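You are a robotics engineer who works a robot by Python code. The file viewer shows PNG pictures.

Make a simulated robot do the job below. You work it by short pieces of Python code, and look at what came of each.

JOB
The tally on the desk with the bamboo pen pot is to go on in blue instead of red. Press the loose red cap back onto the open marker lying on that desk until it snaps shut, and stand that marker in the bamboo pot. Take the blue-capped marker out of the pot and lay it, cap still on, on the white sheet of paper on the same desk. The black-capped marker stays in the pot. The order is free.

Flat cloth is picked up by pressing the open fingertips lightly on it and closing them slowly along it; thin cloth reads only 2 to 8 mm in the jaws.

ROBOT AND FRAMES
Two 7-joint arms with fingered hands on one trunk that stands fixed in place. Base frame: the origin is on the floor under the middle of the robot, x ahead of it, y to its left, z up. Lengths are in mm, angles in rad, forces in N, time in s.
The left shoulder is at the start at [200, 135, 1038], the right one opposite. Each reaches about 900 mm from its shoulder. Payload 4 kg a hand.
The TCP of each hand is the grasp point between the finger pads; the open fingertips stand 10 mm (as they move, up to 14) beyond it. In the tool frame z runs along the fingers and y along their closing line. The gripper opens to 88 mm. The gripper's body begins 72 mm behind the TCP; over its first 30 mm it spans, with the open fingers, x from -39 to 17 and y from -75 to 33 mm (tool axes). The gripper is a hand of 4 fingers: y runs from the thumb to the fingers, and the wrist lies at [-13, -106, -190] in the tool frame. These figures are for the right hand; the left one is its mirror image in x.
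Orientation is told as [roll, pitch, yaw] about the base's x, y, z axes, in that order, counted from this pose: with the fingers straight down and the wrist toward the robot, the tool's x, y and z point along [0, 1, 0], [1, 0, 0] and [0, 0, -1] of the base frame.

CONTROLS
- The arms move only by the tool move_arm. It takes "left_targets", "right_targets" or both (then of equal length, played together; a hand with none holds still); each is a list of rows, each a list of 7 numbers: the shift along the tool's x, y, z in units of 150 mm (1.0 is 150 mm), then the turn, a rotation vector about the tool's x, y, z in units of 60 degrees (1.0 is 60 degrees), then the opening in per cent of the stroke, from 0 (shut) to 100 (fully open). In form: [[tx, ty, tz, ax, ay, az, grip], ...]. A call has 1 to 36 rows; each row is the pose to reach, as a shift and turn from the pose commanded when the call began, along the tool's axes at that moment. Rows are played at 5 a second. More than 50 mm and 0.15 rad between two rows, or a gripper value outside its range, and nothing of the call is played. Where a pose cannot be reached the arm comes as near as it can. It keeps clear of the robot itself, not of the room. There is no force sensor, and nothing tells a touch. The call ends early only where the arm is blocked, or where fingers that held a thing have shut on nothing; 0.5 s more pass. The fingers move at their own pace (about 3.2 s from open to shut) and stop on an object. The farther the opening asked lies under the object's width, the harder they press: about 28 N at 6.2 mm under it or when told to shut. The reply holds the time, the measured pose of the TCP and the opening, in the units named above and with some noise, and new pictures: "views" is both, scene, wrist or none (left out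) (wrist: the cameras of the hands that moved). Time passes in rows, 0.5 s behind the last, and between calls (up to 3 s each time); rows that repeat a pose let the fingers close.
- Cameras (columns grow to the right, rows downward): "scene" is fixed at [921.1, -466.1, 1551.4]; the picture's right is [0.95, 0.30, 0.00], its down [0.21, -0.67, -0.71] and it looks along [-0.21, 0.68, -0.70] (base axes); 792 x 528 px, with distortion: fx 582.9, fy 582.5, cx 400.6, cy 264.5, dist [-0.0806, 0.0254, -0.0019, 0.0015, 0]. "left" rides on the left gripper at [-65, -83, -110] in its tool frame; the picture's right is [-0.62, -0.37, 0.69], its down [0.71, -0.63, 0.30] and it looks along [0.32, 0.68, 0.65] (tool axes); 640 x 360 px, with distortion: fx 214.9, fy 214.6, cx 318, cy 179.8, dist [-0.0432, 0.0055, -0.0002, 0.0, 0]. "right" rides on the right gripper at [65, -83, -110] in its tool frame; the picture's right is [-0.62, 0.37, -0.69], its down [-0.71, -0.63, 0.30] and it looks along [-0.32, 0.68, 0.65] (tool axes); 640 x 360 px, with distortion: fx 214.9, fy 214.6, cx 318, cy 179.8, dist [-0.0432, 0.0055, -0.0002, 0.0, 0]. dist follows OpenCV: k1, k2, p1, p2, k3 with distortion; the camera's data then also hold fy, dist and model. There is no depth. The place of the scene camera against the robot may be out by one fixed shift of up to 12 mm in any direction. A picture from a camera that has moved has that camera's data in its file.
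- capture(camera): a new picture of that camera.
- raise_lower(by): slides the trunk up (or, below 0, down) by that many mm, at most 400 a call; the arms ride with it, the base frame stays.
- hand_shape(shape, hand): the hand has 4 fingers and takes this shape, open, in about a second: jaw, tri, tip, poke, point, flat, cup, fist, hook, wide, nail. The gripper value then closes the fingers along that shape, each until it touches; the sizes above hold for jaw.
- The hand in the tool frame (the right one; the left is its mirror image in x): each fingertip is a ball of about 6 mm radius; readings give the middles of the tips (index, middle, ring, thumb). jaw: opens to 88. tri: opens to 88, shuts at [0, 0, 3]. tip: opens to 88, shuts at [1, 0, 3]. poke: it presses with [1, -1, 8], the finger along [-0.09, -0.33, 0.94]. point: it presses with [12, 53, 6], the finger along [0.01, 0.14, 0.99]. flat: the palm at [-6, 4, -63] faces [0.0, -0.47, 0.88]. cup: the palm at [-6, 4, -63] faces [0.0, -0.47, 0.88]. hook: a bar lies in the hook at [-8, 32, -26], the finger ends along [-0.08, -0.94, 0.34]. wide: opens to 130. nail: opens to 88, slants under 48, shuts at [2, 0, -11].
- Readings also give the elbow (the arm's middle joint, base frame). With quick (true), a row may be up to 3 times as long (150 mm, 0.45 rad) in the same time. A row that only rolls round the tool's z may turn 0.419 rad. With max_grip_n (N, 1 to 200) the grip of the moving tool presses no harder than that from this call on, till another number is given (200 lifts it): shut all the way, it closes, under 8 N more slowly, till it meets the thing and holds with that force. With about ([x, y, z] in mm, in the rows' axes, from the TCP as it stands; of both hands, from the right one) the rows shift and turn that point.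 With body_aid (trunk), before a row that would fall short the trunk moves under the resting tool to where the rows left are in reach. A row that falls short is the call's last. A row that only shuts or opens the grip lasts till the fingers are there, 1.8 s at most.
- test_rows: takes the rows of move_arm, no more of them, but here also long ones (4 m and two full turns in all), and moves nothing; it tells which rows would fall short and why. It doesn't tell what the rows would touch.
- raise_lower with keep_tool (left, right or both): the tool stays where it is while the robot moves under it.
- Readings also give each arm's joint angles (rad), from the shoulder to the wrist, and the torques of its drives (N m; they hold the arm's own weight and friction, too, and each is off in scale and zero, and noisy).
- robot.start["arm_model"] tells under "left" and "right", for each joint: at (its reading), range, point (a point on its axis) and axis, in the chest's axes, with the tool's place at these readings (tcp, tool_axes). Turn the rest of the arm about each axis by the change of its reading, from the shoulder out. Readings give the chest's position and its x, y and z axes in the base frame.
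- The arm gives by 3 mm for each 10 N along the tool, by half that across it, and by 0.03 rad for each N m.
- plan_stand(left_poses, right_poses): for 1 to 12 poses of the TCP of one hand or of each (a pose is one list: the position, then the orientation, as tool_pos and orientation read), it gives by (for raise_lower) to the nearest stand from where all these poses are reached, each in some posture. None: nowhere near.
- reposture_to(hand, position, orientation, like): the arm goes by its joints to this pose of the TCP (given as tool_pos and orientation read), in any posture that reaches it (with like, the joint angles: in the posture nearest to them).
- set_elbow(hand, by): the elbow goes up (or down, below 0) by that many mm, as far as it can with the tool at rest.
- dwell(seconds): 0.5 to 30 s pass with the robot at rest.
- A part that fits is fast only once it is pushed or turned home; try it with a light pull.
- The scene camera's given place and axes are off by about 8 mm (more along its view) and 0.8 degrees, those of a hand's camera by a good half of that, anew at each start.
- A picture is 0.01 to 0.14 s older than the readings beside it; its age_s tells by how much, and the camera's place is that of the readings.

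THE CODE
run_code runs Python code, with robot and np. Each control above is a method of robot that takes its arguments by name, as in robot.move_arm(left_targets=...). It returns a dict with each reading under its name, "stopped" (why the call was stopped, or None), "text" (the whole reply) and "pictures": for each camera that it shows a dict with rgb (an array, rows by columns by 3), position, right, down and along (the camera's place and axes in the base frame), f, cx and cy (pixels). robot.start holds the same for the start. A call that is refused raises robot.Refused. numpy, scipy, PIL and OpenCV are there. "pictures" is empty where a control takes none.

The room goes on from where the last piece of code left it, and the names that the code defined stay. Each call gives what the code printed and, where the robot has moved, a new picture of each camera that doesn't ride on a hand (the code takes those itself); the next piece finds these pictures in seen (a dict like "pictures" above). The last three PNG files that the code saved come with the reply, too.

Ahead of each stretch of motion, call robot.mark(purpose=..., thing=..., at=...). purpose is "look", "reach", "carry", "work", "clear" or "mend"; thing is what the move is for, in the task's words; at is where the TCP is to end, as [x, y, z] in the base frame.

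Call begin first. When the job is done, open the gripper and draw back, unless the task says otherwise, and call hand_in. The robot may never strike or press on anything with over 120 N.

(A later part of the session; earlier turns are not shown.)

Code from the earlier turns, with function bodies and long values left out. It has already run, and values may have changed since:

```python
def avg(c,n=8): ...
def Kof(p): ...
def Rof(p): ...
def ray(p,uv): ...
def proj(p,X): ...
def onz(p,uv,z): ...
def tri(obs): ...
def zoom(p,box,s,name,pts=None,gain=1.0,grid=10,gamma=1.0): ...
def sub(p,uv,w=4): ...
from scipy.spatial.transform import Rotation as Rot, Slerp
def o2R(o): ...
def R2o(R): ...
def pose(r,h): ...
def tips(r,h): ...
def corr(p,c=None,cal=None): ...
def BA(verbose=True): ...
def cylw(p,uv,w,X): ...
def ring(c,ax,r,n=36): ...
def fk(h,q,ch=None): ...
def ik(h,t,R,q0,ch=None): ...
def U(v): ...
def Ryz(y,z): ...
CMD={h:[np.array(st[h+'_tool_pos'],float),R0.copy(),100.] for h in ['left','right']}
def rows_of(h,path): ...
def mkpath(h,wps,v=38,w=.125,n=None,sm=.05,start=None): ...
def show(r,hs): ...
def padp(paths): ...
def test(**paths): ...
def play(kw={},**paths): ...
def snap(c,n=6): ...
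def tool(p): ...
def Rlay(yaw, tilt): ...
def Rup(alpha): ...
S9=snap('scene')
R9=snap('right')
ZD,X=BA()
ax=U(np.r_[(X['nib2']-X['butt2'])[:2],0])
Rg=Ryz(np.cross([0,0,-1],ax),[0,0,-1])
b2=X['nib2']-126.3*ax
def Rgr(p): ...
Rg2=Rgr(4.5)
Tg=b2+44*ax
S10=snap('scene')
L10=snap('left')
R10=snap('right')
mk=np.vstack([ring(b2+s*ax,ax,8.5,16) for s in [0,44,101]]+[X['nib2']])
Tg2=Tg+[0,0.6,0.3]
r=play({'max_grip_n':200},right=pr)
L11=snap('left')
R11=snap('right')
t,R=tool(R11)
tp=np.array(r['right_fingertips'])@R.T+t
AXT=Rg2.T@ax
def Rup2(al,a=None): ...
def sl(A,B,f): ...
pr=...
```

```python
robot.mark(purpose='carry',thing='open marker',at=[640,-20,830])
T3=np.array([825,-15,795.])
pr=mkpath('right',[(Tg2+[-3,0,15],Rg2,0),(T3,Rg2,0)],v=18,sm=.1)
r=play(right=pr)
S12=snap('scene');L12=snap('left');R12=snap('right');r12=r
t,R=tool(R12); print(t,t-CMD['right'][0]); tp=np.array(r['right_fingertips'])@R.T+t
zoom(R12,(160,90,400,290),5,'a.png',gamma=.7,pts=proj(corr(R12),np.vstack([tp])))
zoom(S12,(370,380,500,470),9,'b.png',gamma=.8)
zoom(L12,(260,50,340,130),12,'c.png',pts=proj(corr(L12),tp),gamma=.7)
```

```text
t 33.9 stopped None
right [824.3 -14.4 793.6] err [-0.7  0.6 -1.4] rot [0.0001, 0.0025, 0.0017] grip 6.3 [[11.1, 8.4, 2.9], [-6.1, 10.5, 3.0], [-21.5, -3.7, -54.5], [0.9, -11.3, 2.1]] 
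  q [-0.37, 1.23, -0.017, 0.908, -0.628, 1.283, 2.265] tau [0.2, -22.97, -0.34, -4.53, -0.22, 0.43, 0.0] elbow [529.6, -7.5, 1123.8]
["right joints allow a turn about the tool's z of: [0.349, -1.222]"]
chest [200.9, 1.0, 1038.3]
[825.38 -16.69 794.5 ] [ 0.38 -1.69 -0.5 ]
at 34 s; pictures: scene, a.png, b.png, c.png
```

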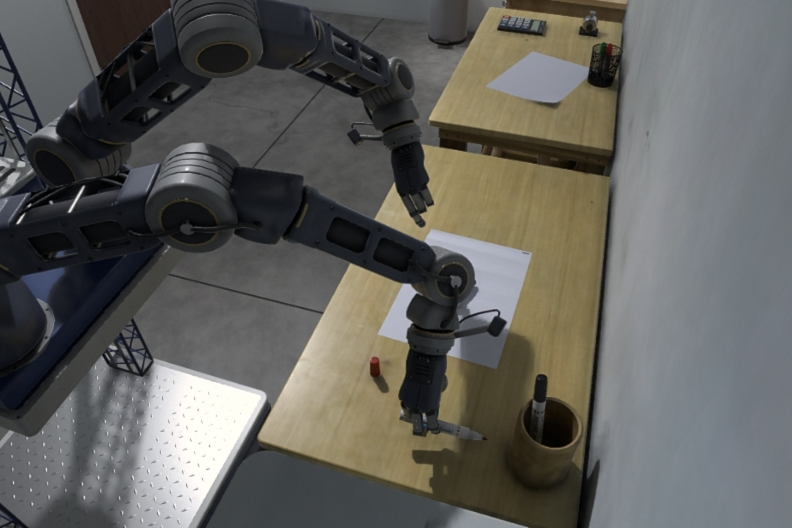

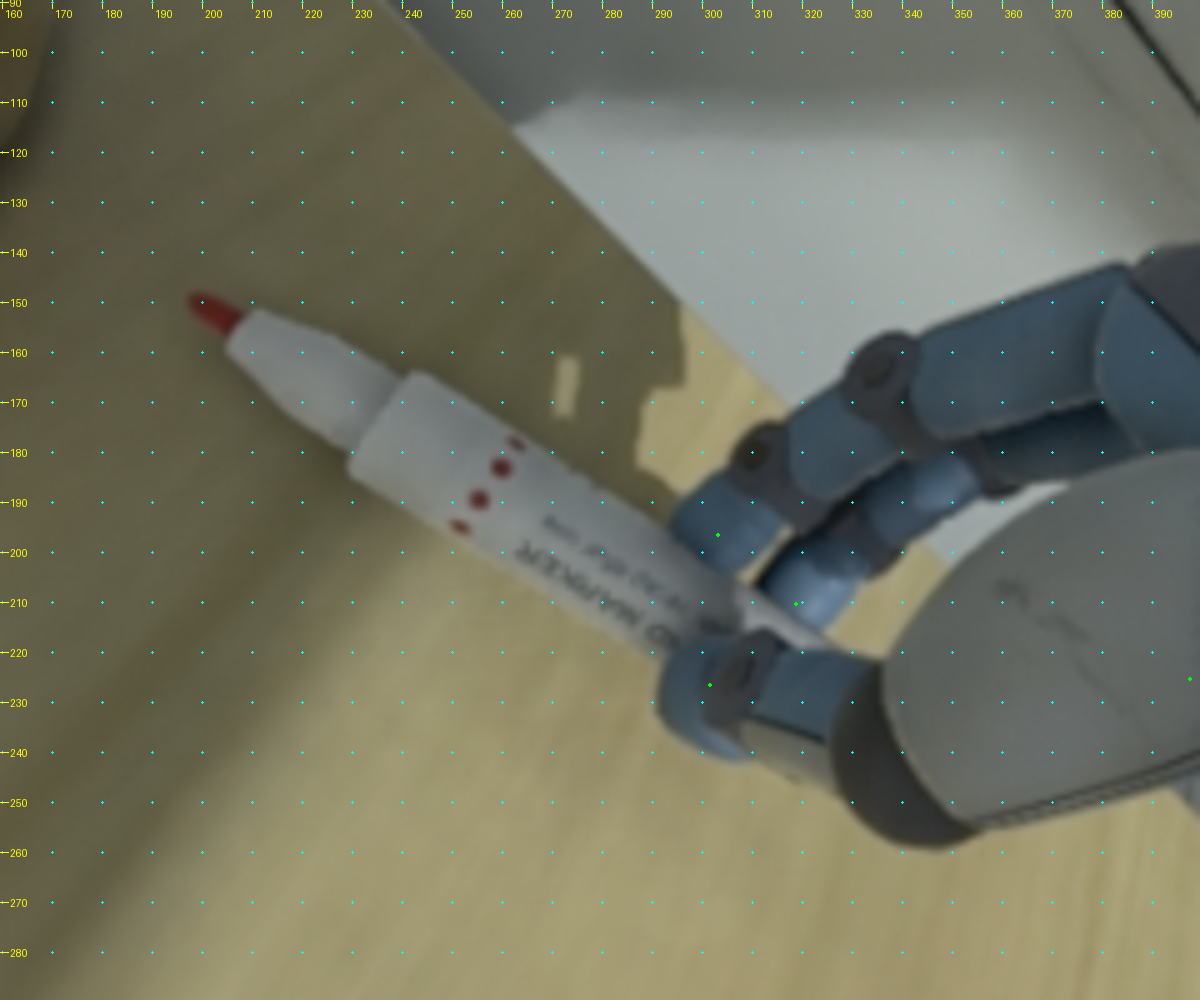

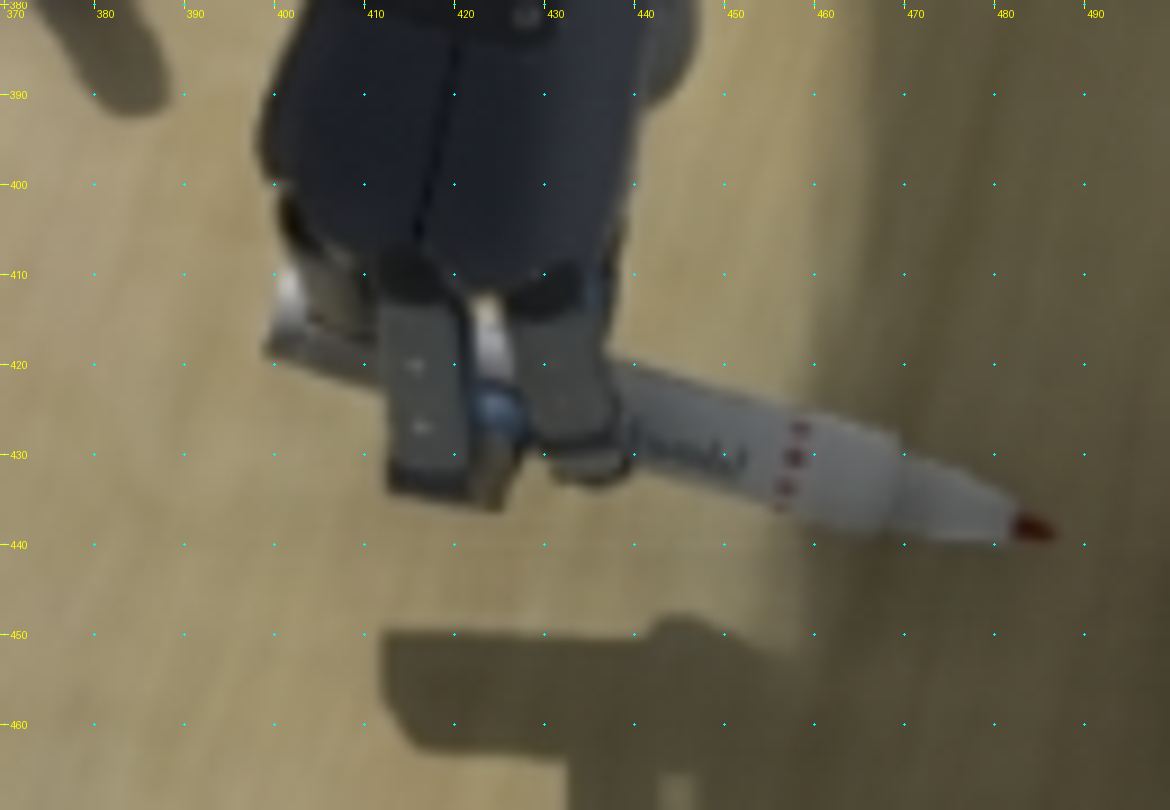

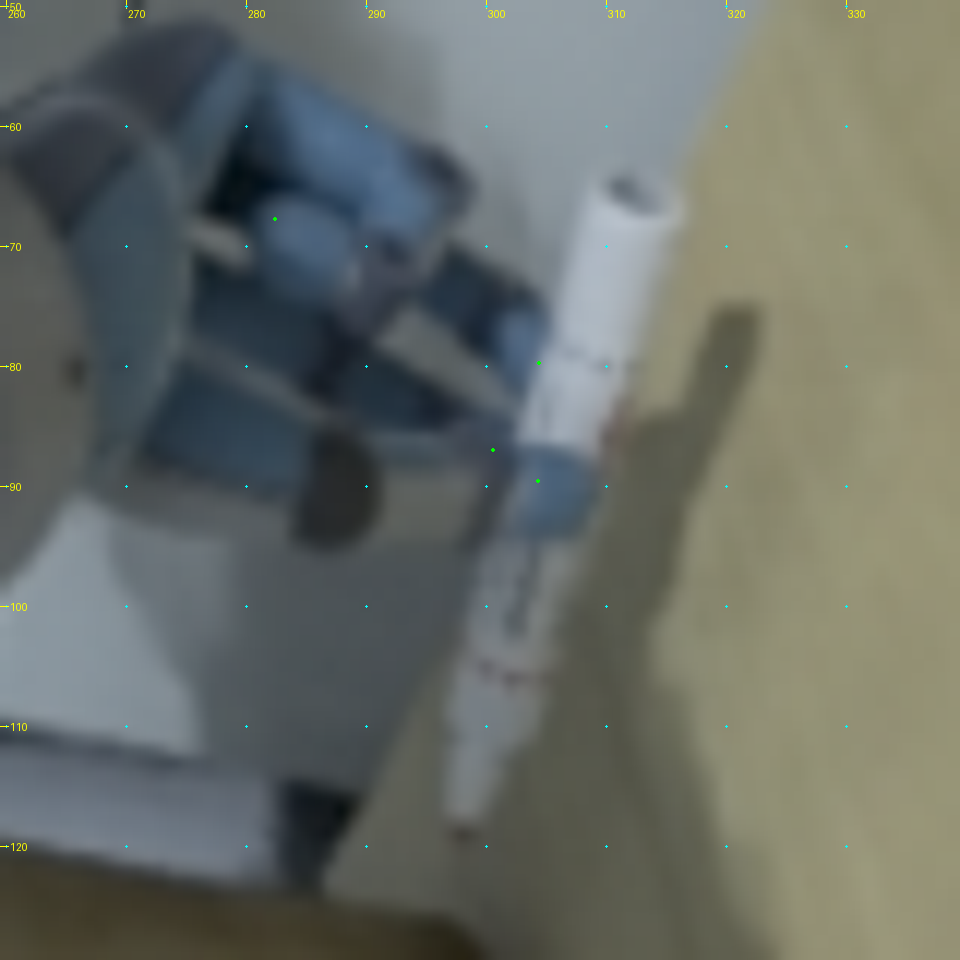

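```python
R12b=snap('right'); print('change',np.abs(R12b['rgb']-R12['rgb'])[140:230,190:330].max())
n_,e=tri([(corr(S12),(484.3,438.4)),(corr(R12),(202.8,152.2)),(corr(L12),(298.2,118.8))]); print(n_,e,R.T@(n_-t))
s_,e=tri([(corr(S12),(468,433.5)),(corr(R12),(235.6,173.2))]); print(s_,e,R.T@(s_-t))
b_,e=tri([(corr(S12),(400.5,413.3)),(corr(L12),(312.6,66))]); print(b_,e,R.T@(b_-t))
print(np.linalg.norm(n_-b_),np.linalg.norm(n_-s_),R.T@U(n_-b_),R.T@(b_+44*U(n_-b_)-t))
```

```text
change 2.5
[905.61  -9.16 773.64] [0.7, 2.2, 1.9] [ 78.1  -10.47  26.81]
[881.47 -11.42 780.47] [0.1, 0.1] [54.64 -7.33 18.19]
[781.17 -15.87 793.41] [0.2, 0.2] [-44.17   0.83  -2.23]
126.17899094666494 25.186282081480186 [ 0.97 -0.09  0.23] [-1.53 -3.11  7.89]
at 34 s; pictures: none, as the robot has not moved
```

```python
Rg3=Rlay(-50,0); Rd=Rg3@Rot.from_euler('y',12.5,degrees=True).as_matrix(); Td=np.array([795,15,765.5])
print(Rd@np.array([.97,-.1,.23]))
robot.mark(purpose='mend',thing='open marker',at=Td.tolist())
pr=mkpath('right',[(Td+[0,0,18],Rd,0),(Td,Rd,0)],v=9,w=.12,sm=.06); test(right=pr)
r=play(right=pr)
S13=snap('scene');L13=snap('left');R13=snap('right');r13=r
t,R=tool(R13); print(t,t-CMD['right'][0]); tp=np.array(r['right_fingertips'])@R.T+t
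zoom(R13,(160,90,400,290),5,'a.png',gamma=.7,pts=proj(corr(R13),np.vstack([tp])))
zoom(L13,(280,40,380,150),9,'c.png',pts=proj(corr(L13),tp),gamma=.7)
```

```text
[ 0.7   0.72 -0.01]
every row is in reach
right fingertips at the last pose, as now bent (base frame): [[808.0, 16.0, 765.0], [797.0, 3.0, 762.0], [767.0, -3.0, 815.0], [787.0, 24.0, 764.0]]
t 35.2 stopped stopped in row 5 (right hand): the held thing left the tool; the commanded pose is now the measured one
right [811.9  -0.2 791.1] err [ 16.9 -15.2  25.6] rot [-0.0258, 0.0789, -0.4225] grip 0.0 [[8.4, 6.0, 3.8], [-8.2, -1.1, 2.8], [-20.6, -6.5, -47.1], [1.7, -1.5, 2.1]] 
  q [-0.398, 1.075, -0.017, 1.274, -0.822, 0.93, 2.285] tau [0.39, -22.0, -0.43, -3.66, -0.26, 0.16, 0.02] elbow [507.9, -3.9, 1177.8]
["right joints allow a turn about the tool's z of: [1.047, -0.873]", 'stopped in row 5 (right hand): the held thing left the tool; the commanded pose is now the measured one']
chest [201.8, -0.5, 1038.5]
[813.44  -2.29 791.25] [ 18.44 -17.29  25.75]
at 35 s; pictures: scene, a.png, c.png
```

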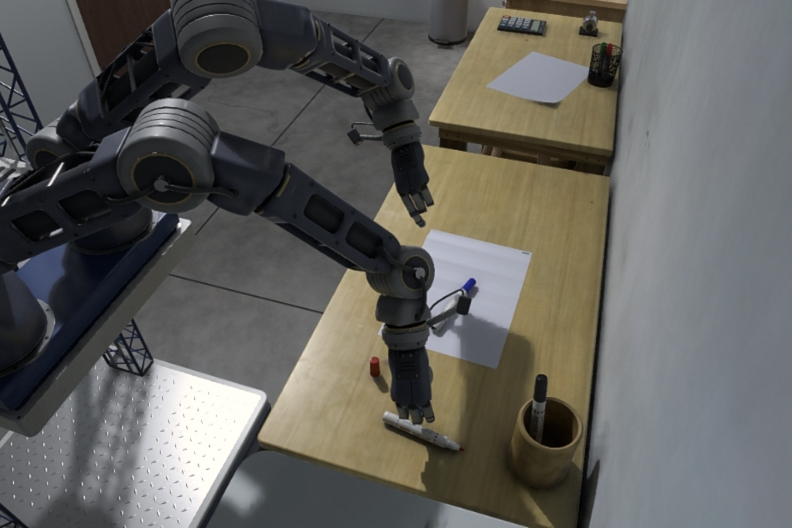

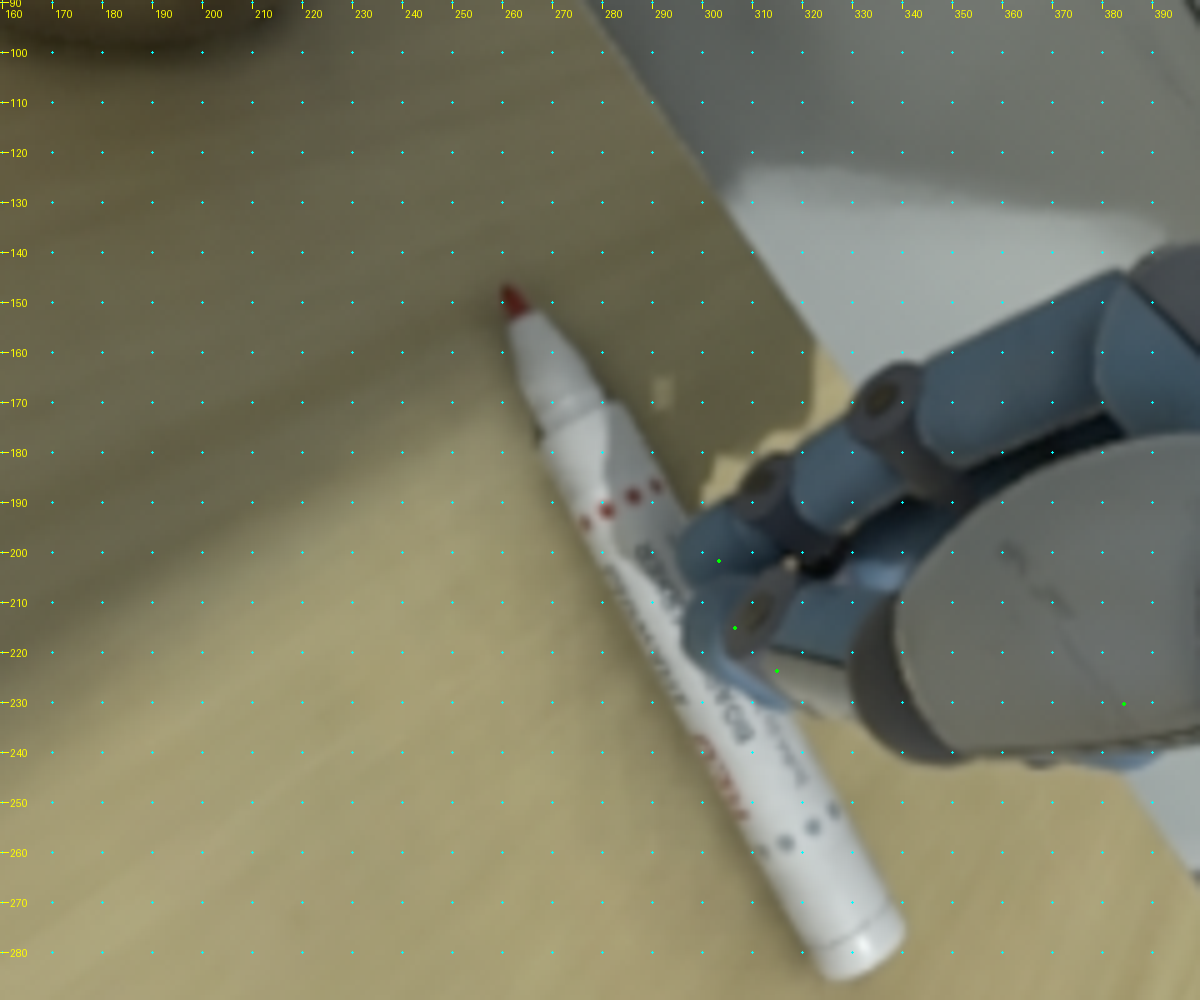

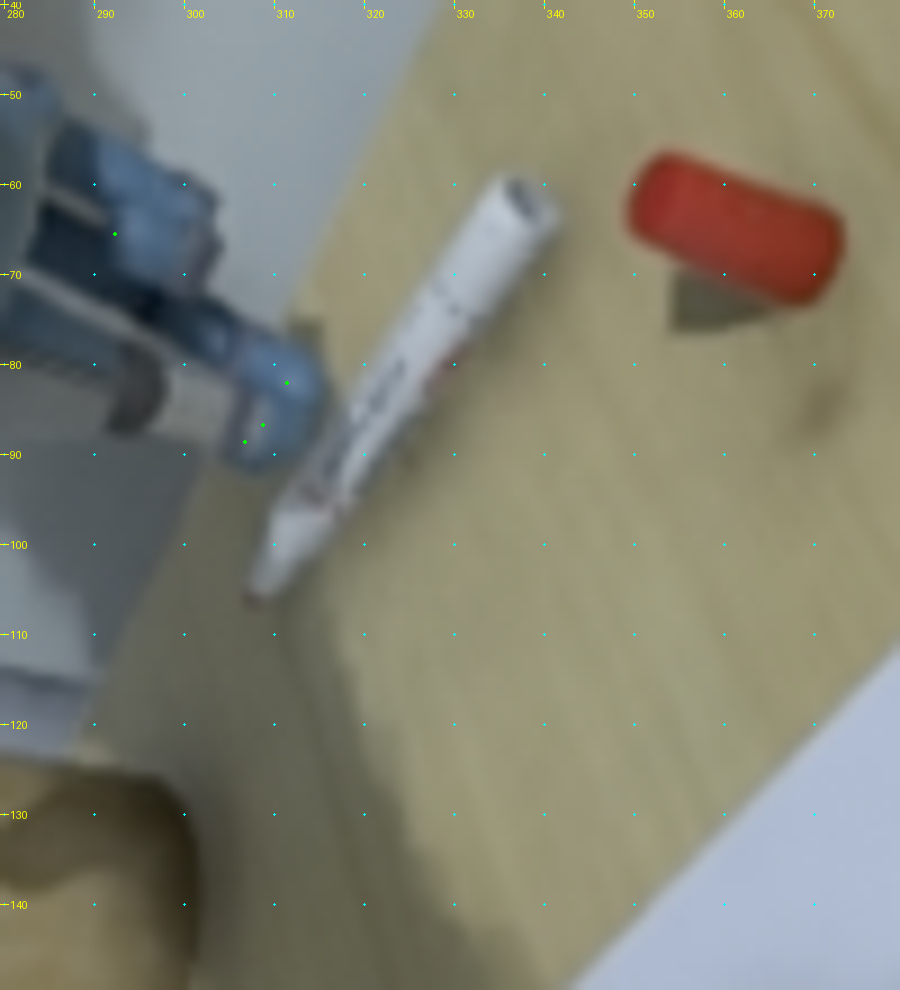

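```python
t_,R__=pose(r13,'right'); CMD['right']=[t_,R__,0.]
ZM=ZD+8.8
n3,e=tri([(corr(R13),(262.4,149.8)),(corr(L13),(308,106)),(corr(S13),(462.5,449.5))]); print(n3,e,onz(corr(R13),(262.4,149.8),ZM))
n3=onz(corr(R13),(262.4,149.8),ZM); b3=onz(corr(R13),(331.3,277.3),ZM); print(b3,onz(corr(L13),(337.6,62.3),ZM),np.linalg.norm(n3-b3))
ax=U(n3-b3); b3=n3-126.3*ax; Rg=Ryz(np.cross([0,0,-1],ax),[0,0,-1]); Tg=b3+58*ax; Tg[2]=757.5
print(ax,Tg,np.linalg.norm(Tg+Rg@[-13,-106,-190]-[200,-135,1038]),Tg+Rg@[72,-98,-124])
robot.mark(purpose='mend',thing='open marker',at=Tg.tolist())
pr=mkpath('right',[(Tg+[0,0,32],Rg,40)],v=10,w=.08); pr=[(a,b,40) for a,b,_ in pr]; test(right=pr+[(Tg,Rg,40)])
r=play({'max_grip_n':14},right=pr)
S14=snap('scene');L14=snap('left');R14=snap('right');r14=r
t,R=tool(R14); print(t,t-CMD['right'][0],Rot.from_matrix(R@Rg.T).as_rotvec(degrees=True)); tp=np.array(r['right_fingertips'])@R.T+t
mk=np.vstack([ring(b3+s*ax,ax,9,16) for s in [0,58,101]]+[n3])
zoom(R14,(160,100,400,300),5,'a.png',gamma=.7,pts=proj(corr(R14),np.vstack([tp,mk])))
zoom(L14,(280,40,380,130),9,'c.png',pts=proj(corr(L14),np.vstack([tp,mk])),gamma=.7)
zoom(S14,(360,380,490,470),9,'b.png',gamma=.8,pts=proj(corr(S14),np.vstack([tp,mk])))
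```

```text
[878.72 -26.19 756.72] [1.5, 1.4, 0.6] [878.78 -27.02 758.  ]
[755.2   -6.83 758.  ] [752.88  -3.5  758.  ] 125.2152216316001
[ 0.99 -0.16  0.  ] [811.37 -16.01 757.5 ] 661.9182674498812 [898.23  69.1  881.5 ]
every row is in reach
right fingertips at the last pose, as now bent (base frame): [[818.0, -24.0, 753.0], [804.0, -14.0, 755.0], [791.0, -8.0, 805.0], [813.0, -16.0, 755.0]]
t 37.2 stopped None
right [810.8 -17.6 787.7] err [-0.57 -1.59 -1.8 ] rot [0.0, 0.0, -0.0013] grip 30.8 [[8.1, 23.2, 3.3], [-7.2, 23.7, 3.2], [-21.6, -6.1, -47.4], [-0.4, -23.8, 3.6]] 
  q [-0.346, 1.286, 0.01, 0.798, -0.569, 1.435, 2.274] tau [-0.53, -23.53, -0.32, -4.1, -0.25, 0.36, 0.02] elbow [535.0, -11.0, 1103.3]
["right joints allow a turn about the tool's z of: [0.175, -1.571]"]
chest [201.8, -0.6, 1038.5]
[811.13 -19.53 787.73] [-0.24 -3.53 -1.77] [ 0.04 -0.03 -0.02]
at 37 s; pictures: scene, a.png, c.png, b.png
```

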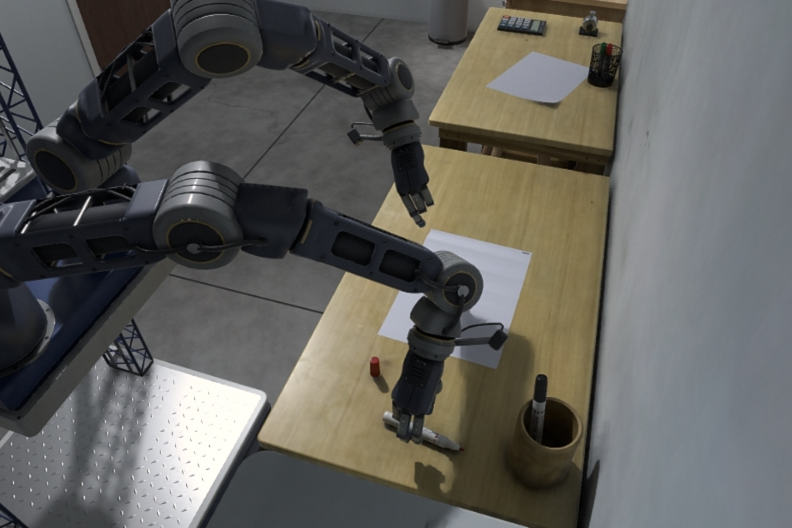

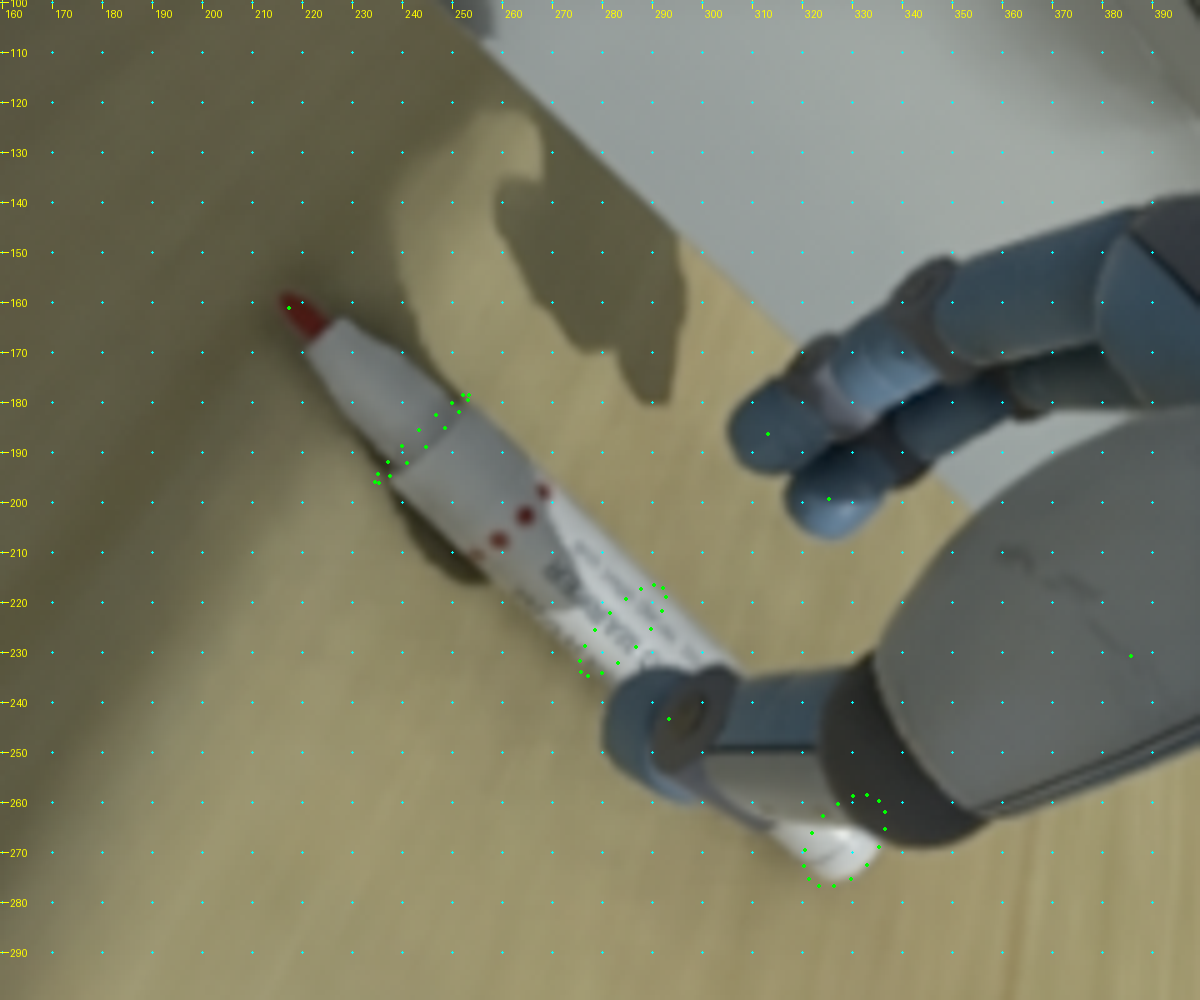

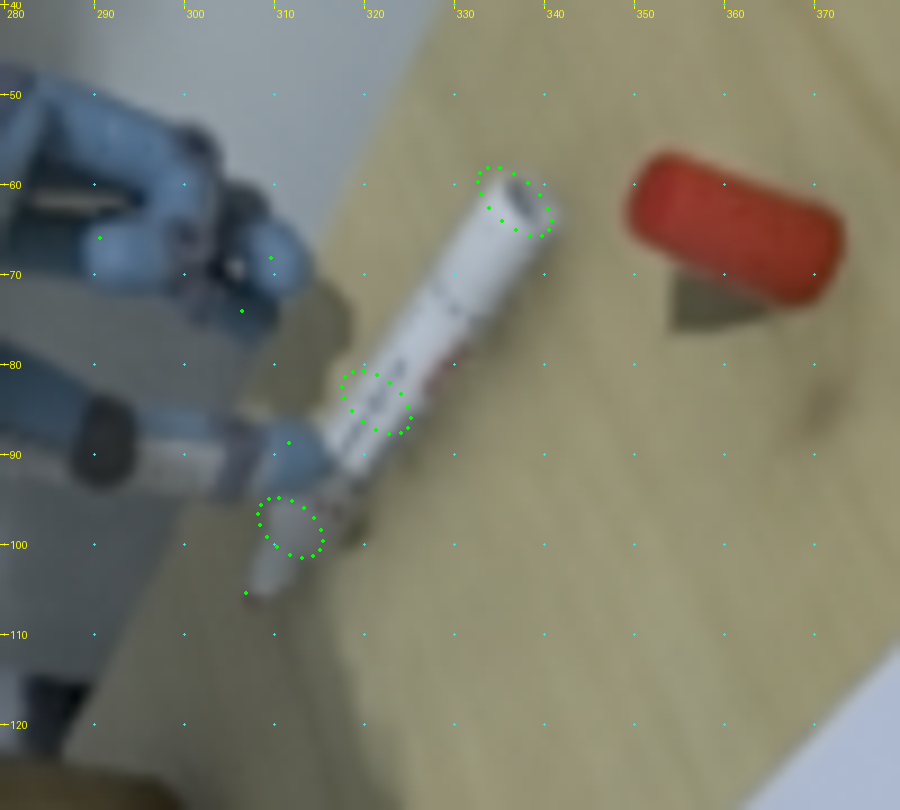

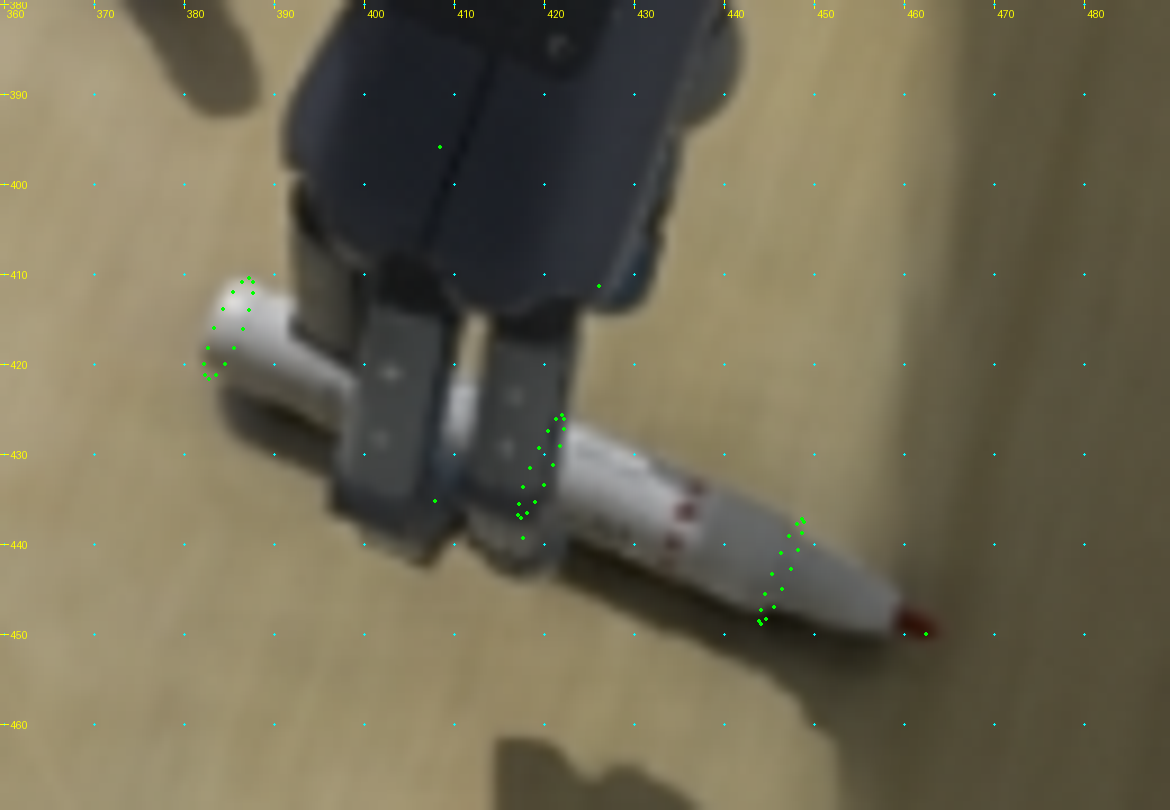

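```python
Tg2=Tg+[0.5,2.8,0]
pr=mkpath('right',[(Tg2,Rg,36)],v=9)
r=play(right=pr)
L15=snap('left');R15=snap('right');r15=r
t,R=tool(R15); print(t,t-CMD['right'][0],Rot.from_matrix(R@Rg.T).as_rotvec(degrees=True)); tp=np.array(r['right_fingertips'])@R.T+t
zoom(R15,(200,110,400,290),6,'a.png',gamma=.7,pts=proj(corr(R15),np.vstack([tp,mk])))
zoom(L15,(280,40,380,130),9,'c.png',pts=proj(corr(L15),np.vstack([tp])),gamma=.7)
```

```text
t 38.9 stopped None
right [812.7 -15.  761.1] err [ 0.83 -1.79  3.6 ] rot [-0.0023, -0.0017, 0.0007] grip 31.1 [[6.6, 22.7, 3.7], [-6.6, 22.2, 2.5], [-21.6, -6.1, -47.4], [0.1, -22.9, 2.8]] 
  q [-0.353, 1.353, 0.003, 0.745, -0.565, 1.422, 2.283] tau [0.03, -18.62, 0.55, -2.91, 0.15, -0.6, 0.0] elbow [536.8, -9.0, 1079.7]
["right joints allow a turn about the tool's z of: [0.175, -1.396]"]
chest [201.5, -0.5, 1038.7]
[812.08 -15.79 758.65] [ 0.21 -2.59  1.15] [ 0.02 -0.26  0.07]
at 39 s; pictures: scene, a.png, c.png
```

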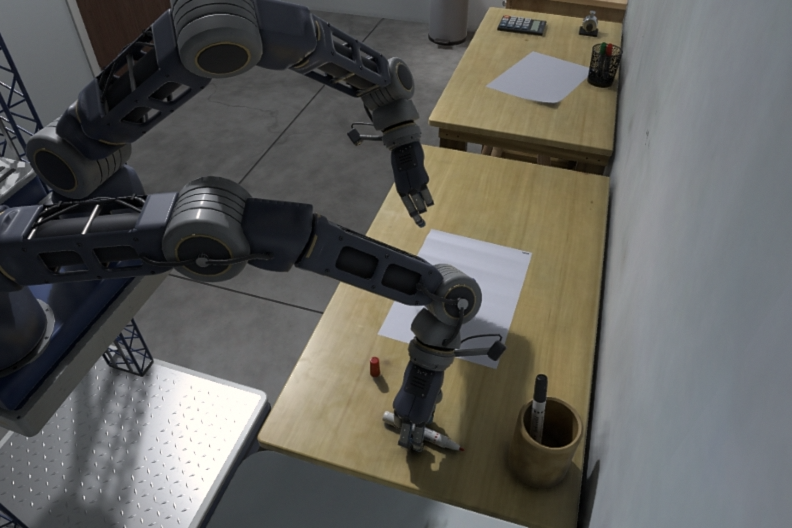

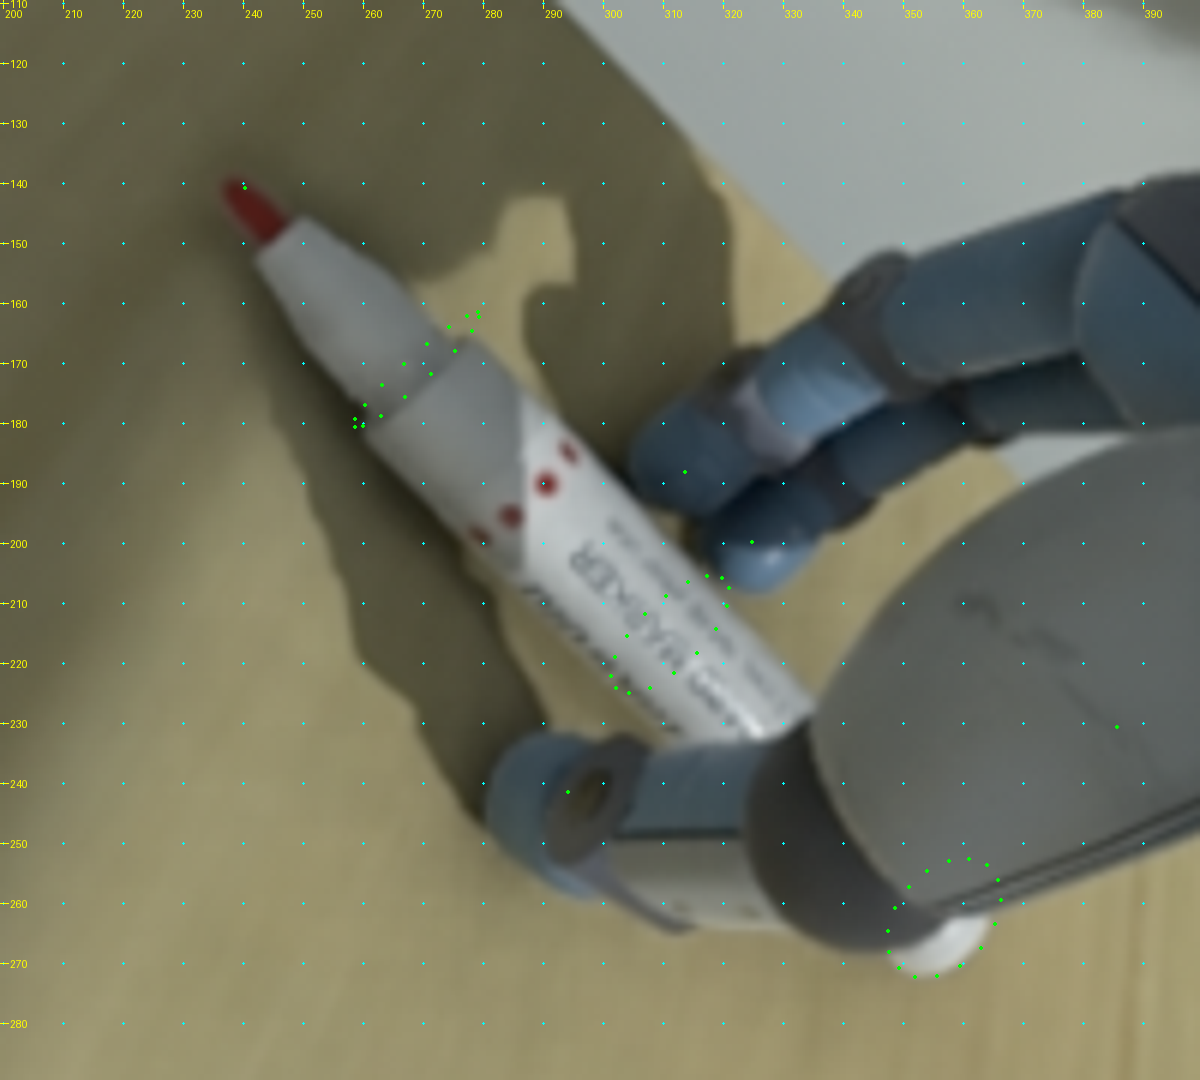

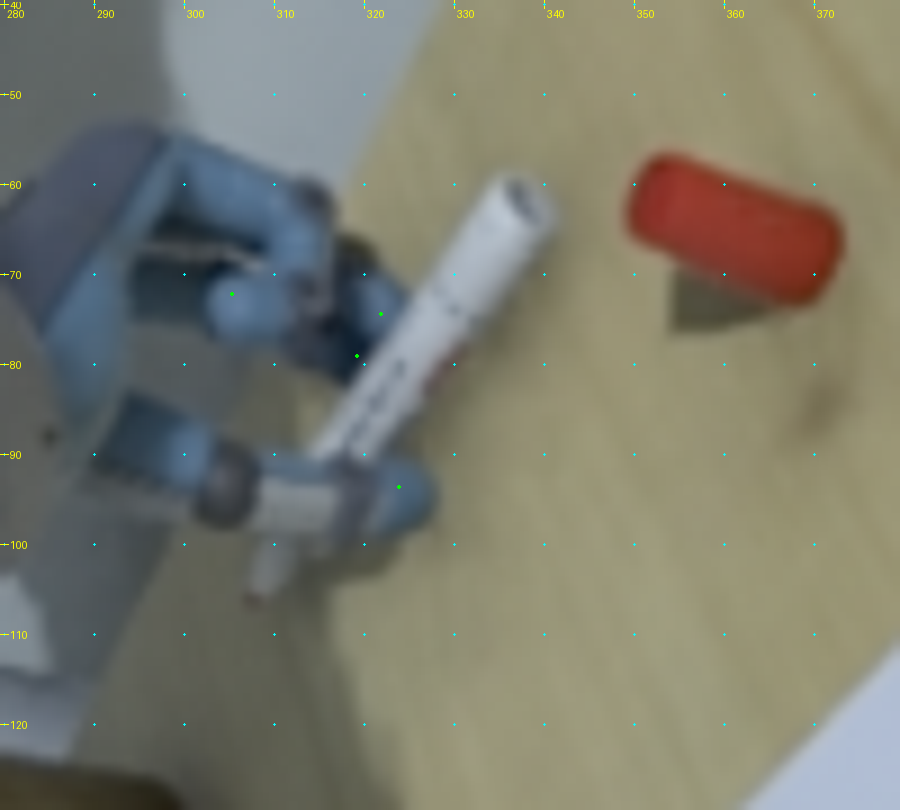

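```python
Tg3=Tg2+[0,0.5,1.0]
r=play({'max_grip_n':14},right=[(Tg3,Rg,30),(Tg3,Rg,0),(Tg3,Rg,0),(Tg3,Rg,0)])
L16=snap('left');R16=snap('right');r16=r
t,R=tool(R16); print(t,t-CMD['right'][0],Rot.from_matrix(R@Rg.T).as_rotvec(degrees=True)); tp=np.array(r['right_fingertips'])@R.T+t
zoom(R16,(200,110,400,290),6,'a.png',gamma=.7,pts=proj(corr(R16),np.vstack([tp,mk])))
zoom(L16,(280,40,380,130),9,'c.png',pts=proj(corr(L16),np.vstack([tp])),gamma=.7)
```

```text
t 40.3 stopped None
right [812.9 -14.9 760.6] err [ 1.03 -2.19  2.1 ] rot [-0.002, 0.0003, 0.0007] grip 17.1 [[6.9, 13.8, 3.4], [-8.6, 14.1, 1.8], [-20.8, -4.6, -53.1], [1.3, -9.9, 1.5]] 
  q [-0.353, 1.354, 0.003, 0.742, -0.564, 1.426, 2.281] tau [-1.22, -21.8, 0.81, -3.29, 0.12, -0.11, 0.0] elbow [541.6, -9.0, 1078.9]
["right joints allow a turn about the tool's z of: [0.175, -1.396]"]
chest [201.7, -0.6, 1038.6]
[812.94 -15.73 757.48] [ 1.07 -3.03 -1.02] [-0.12 -0.15  0.04]
at 40 s; pictures: scene, a.png, c.png
```

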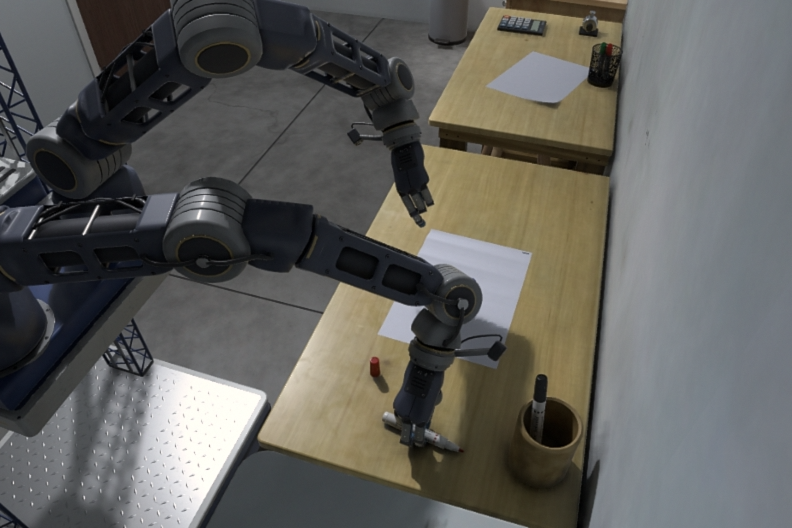

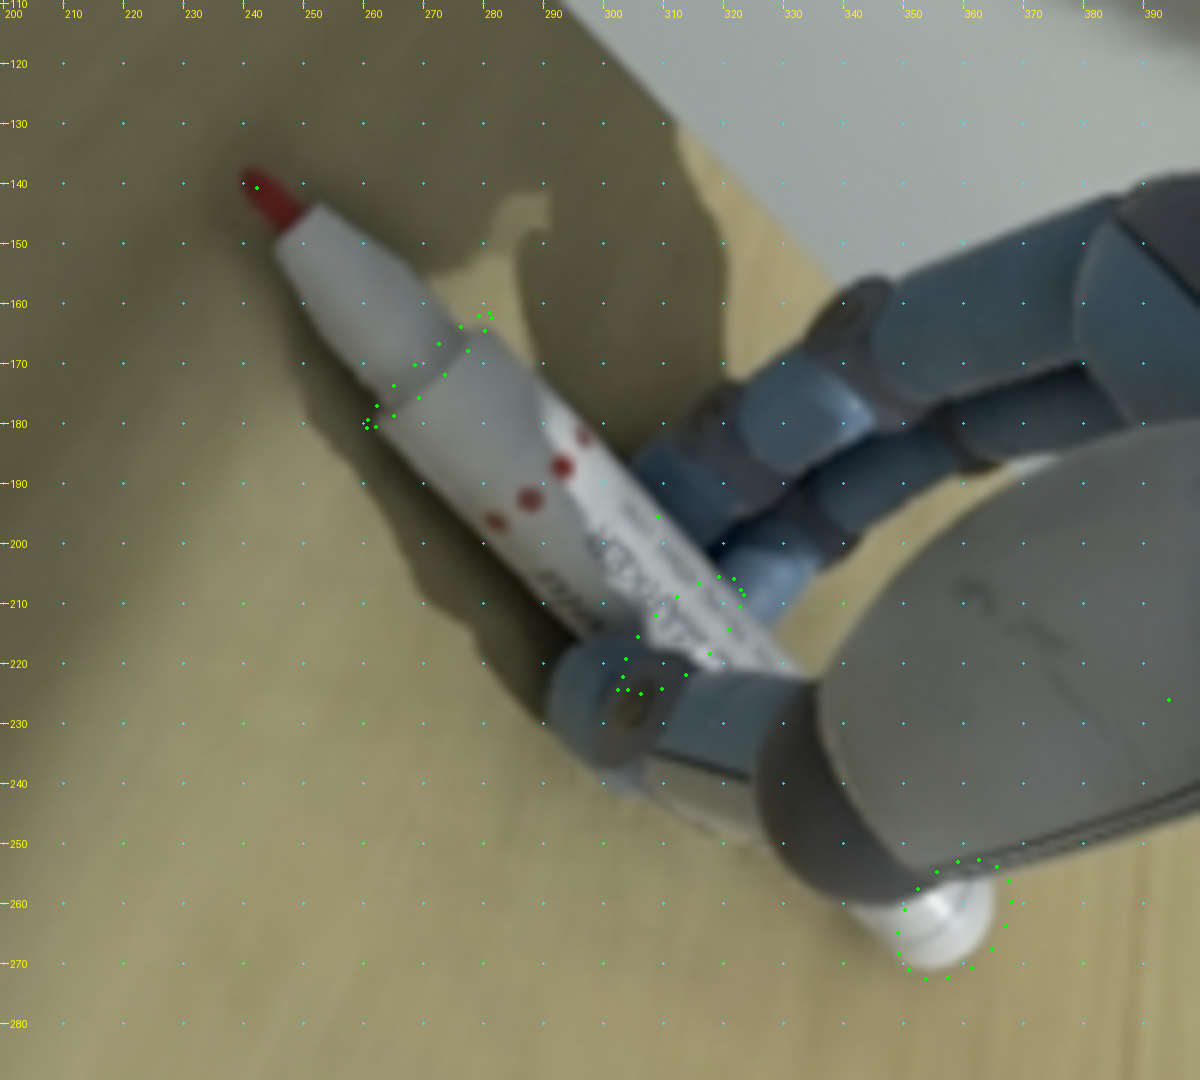

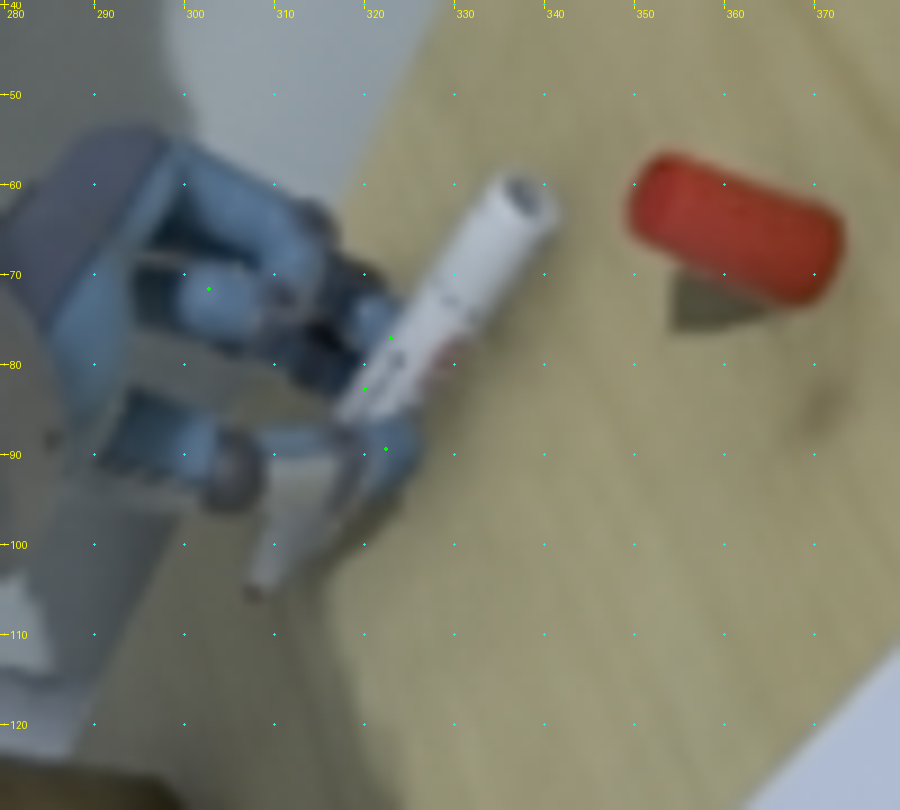

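```python
robot.mark(purpose='carry',thing='open marker',at=[645,-20,808])
Rg4=Rlay(-72,0); T4=np.array([785,-10,782.])
pr=mkpath('right',[(Tg3+[-2,0,14],Rg,0),(T4,Rg4,0)],v=12,w=.12,sm=.08)
r=play(right=pr)
S17=snap('scene');L17=snap('left');R17=snap('right');r17=r
t,R=tool(R17); print(t,t-CMD['right'][0]); tp=np.array(r['right_fingertips'])@R.T+t
zoom(R17,(200,110,400,290),6,'a.png',gamma=.7,pts=proj(corr(R17),np.vstack([tp])))
zoom(L17,(280,20,380,130),9,'c.png',pts=proj(corr(L17),np.vstack([tp])),gamma=.7)
zoom(S17,(350,370,480,460),9,'b.png',gamma=.8)
```

```text
t 42.2 stopped None
right [784.8 -11.  781.9] err [-0.2 -1.  -0.1] rot [0.0, 0.0032, 0.0036] grip 16.1 [[6.9, 13.8, 3.4], [-7.2, 13.7, 2.0], [-21.3, -4.3, -55.2], [1.3, -9.9, 1.5]] 
  q [-0.387, 1.072, 0.002, 1.309, -0.801, 0.991, 2.175] tau [-0.34, -21.68, -0.39, -3.94, -0.24, 0.34, 0.02] elbow [509.0, -10.6, 1177.2]
["right joints allow a turn about the tool's z of: [1.047, -0.873]"]
chest [201.8, -0.6, 1038.5]
[785.38 -12.34 780.  ] [ 0.38 -2.34 -2.  ]
at 42 s; pictures: scene, a.png, c.png, b.png
```

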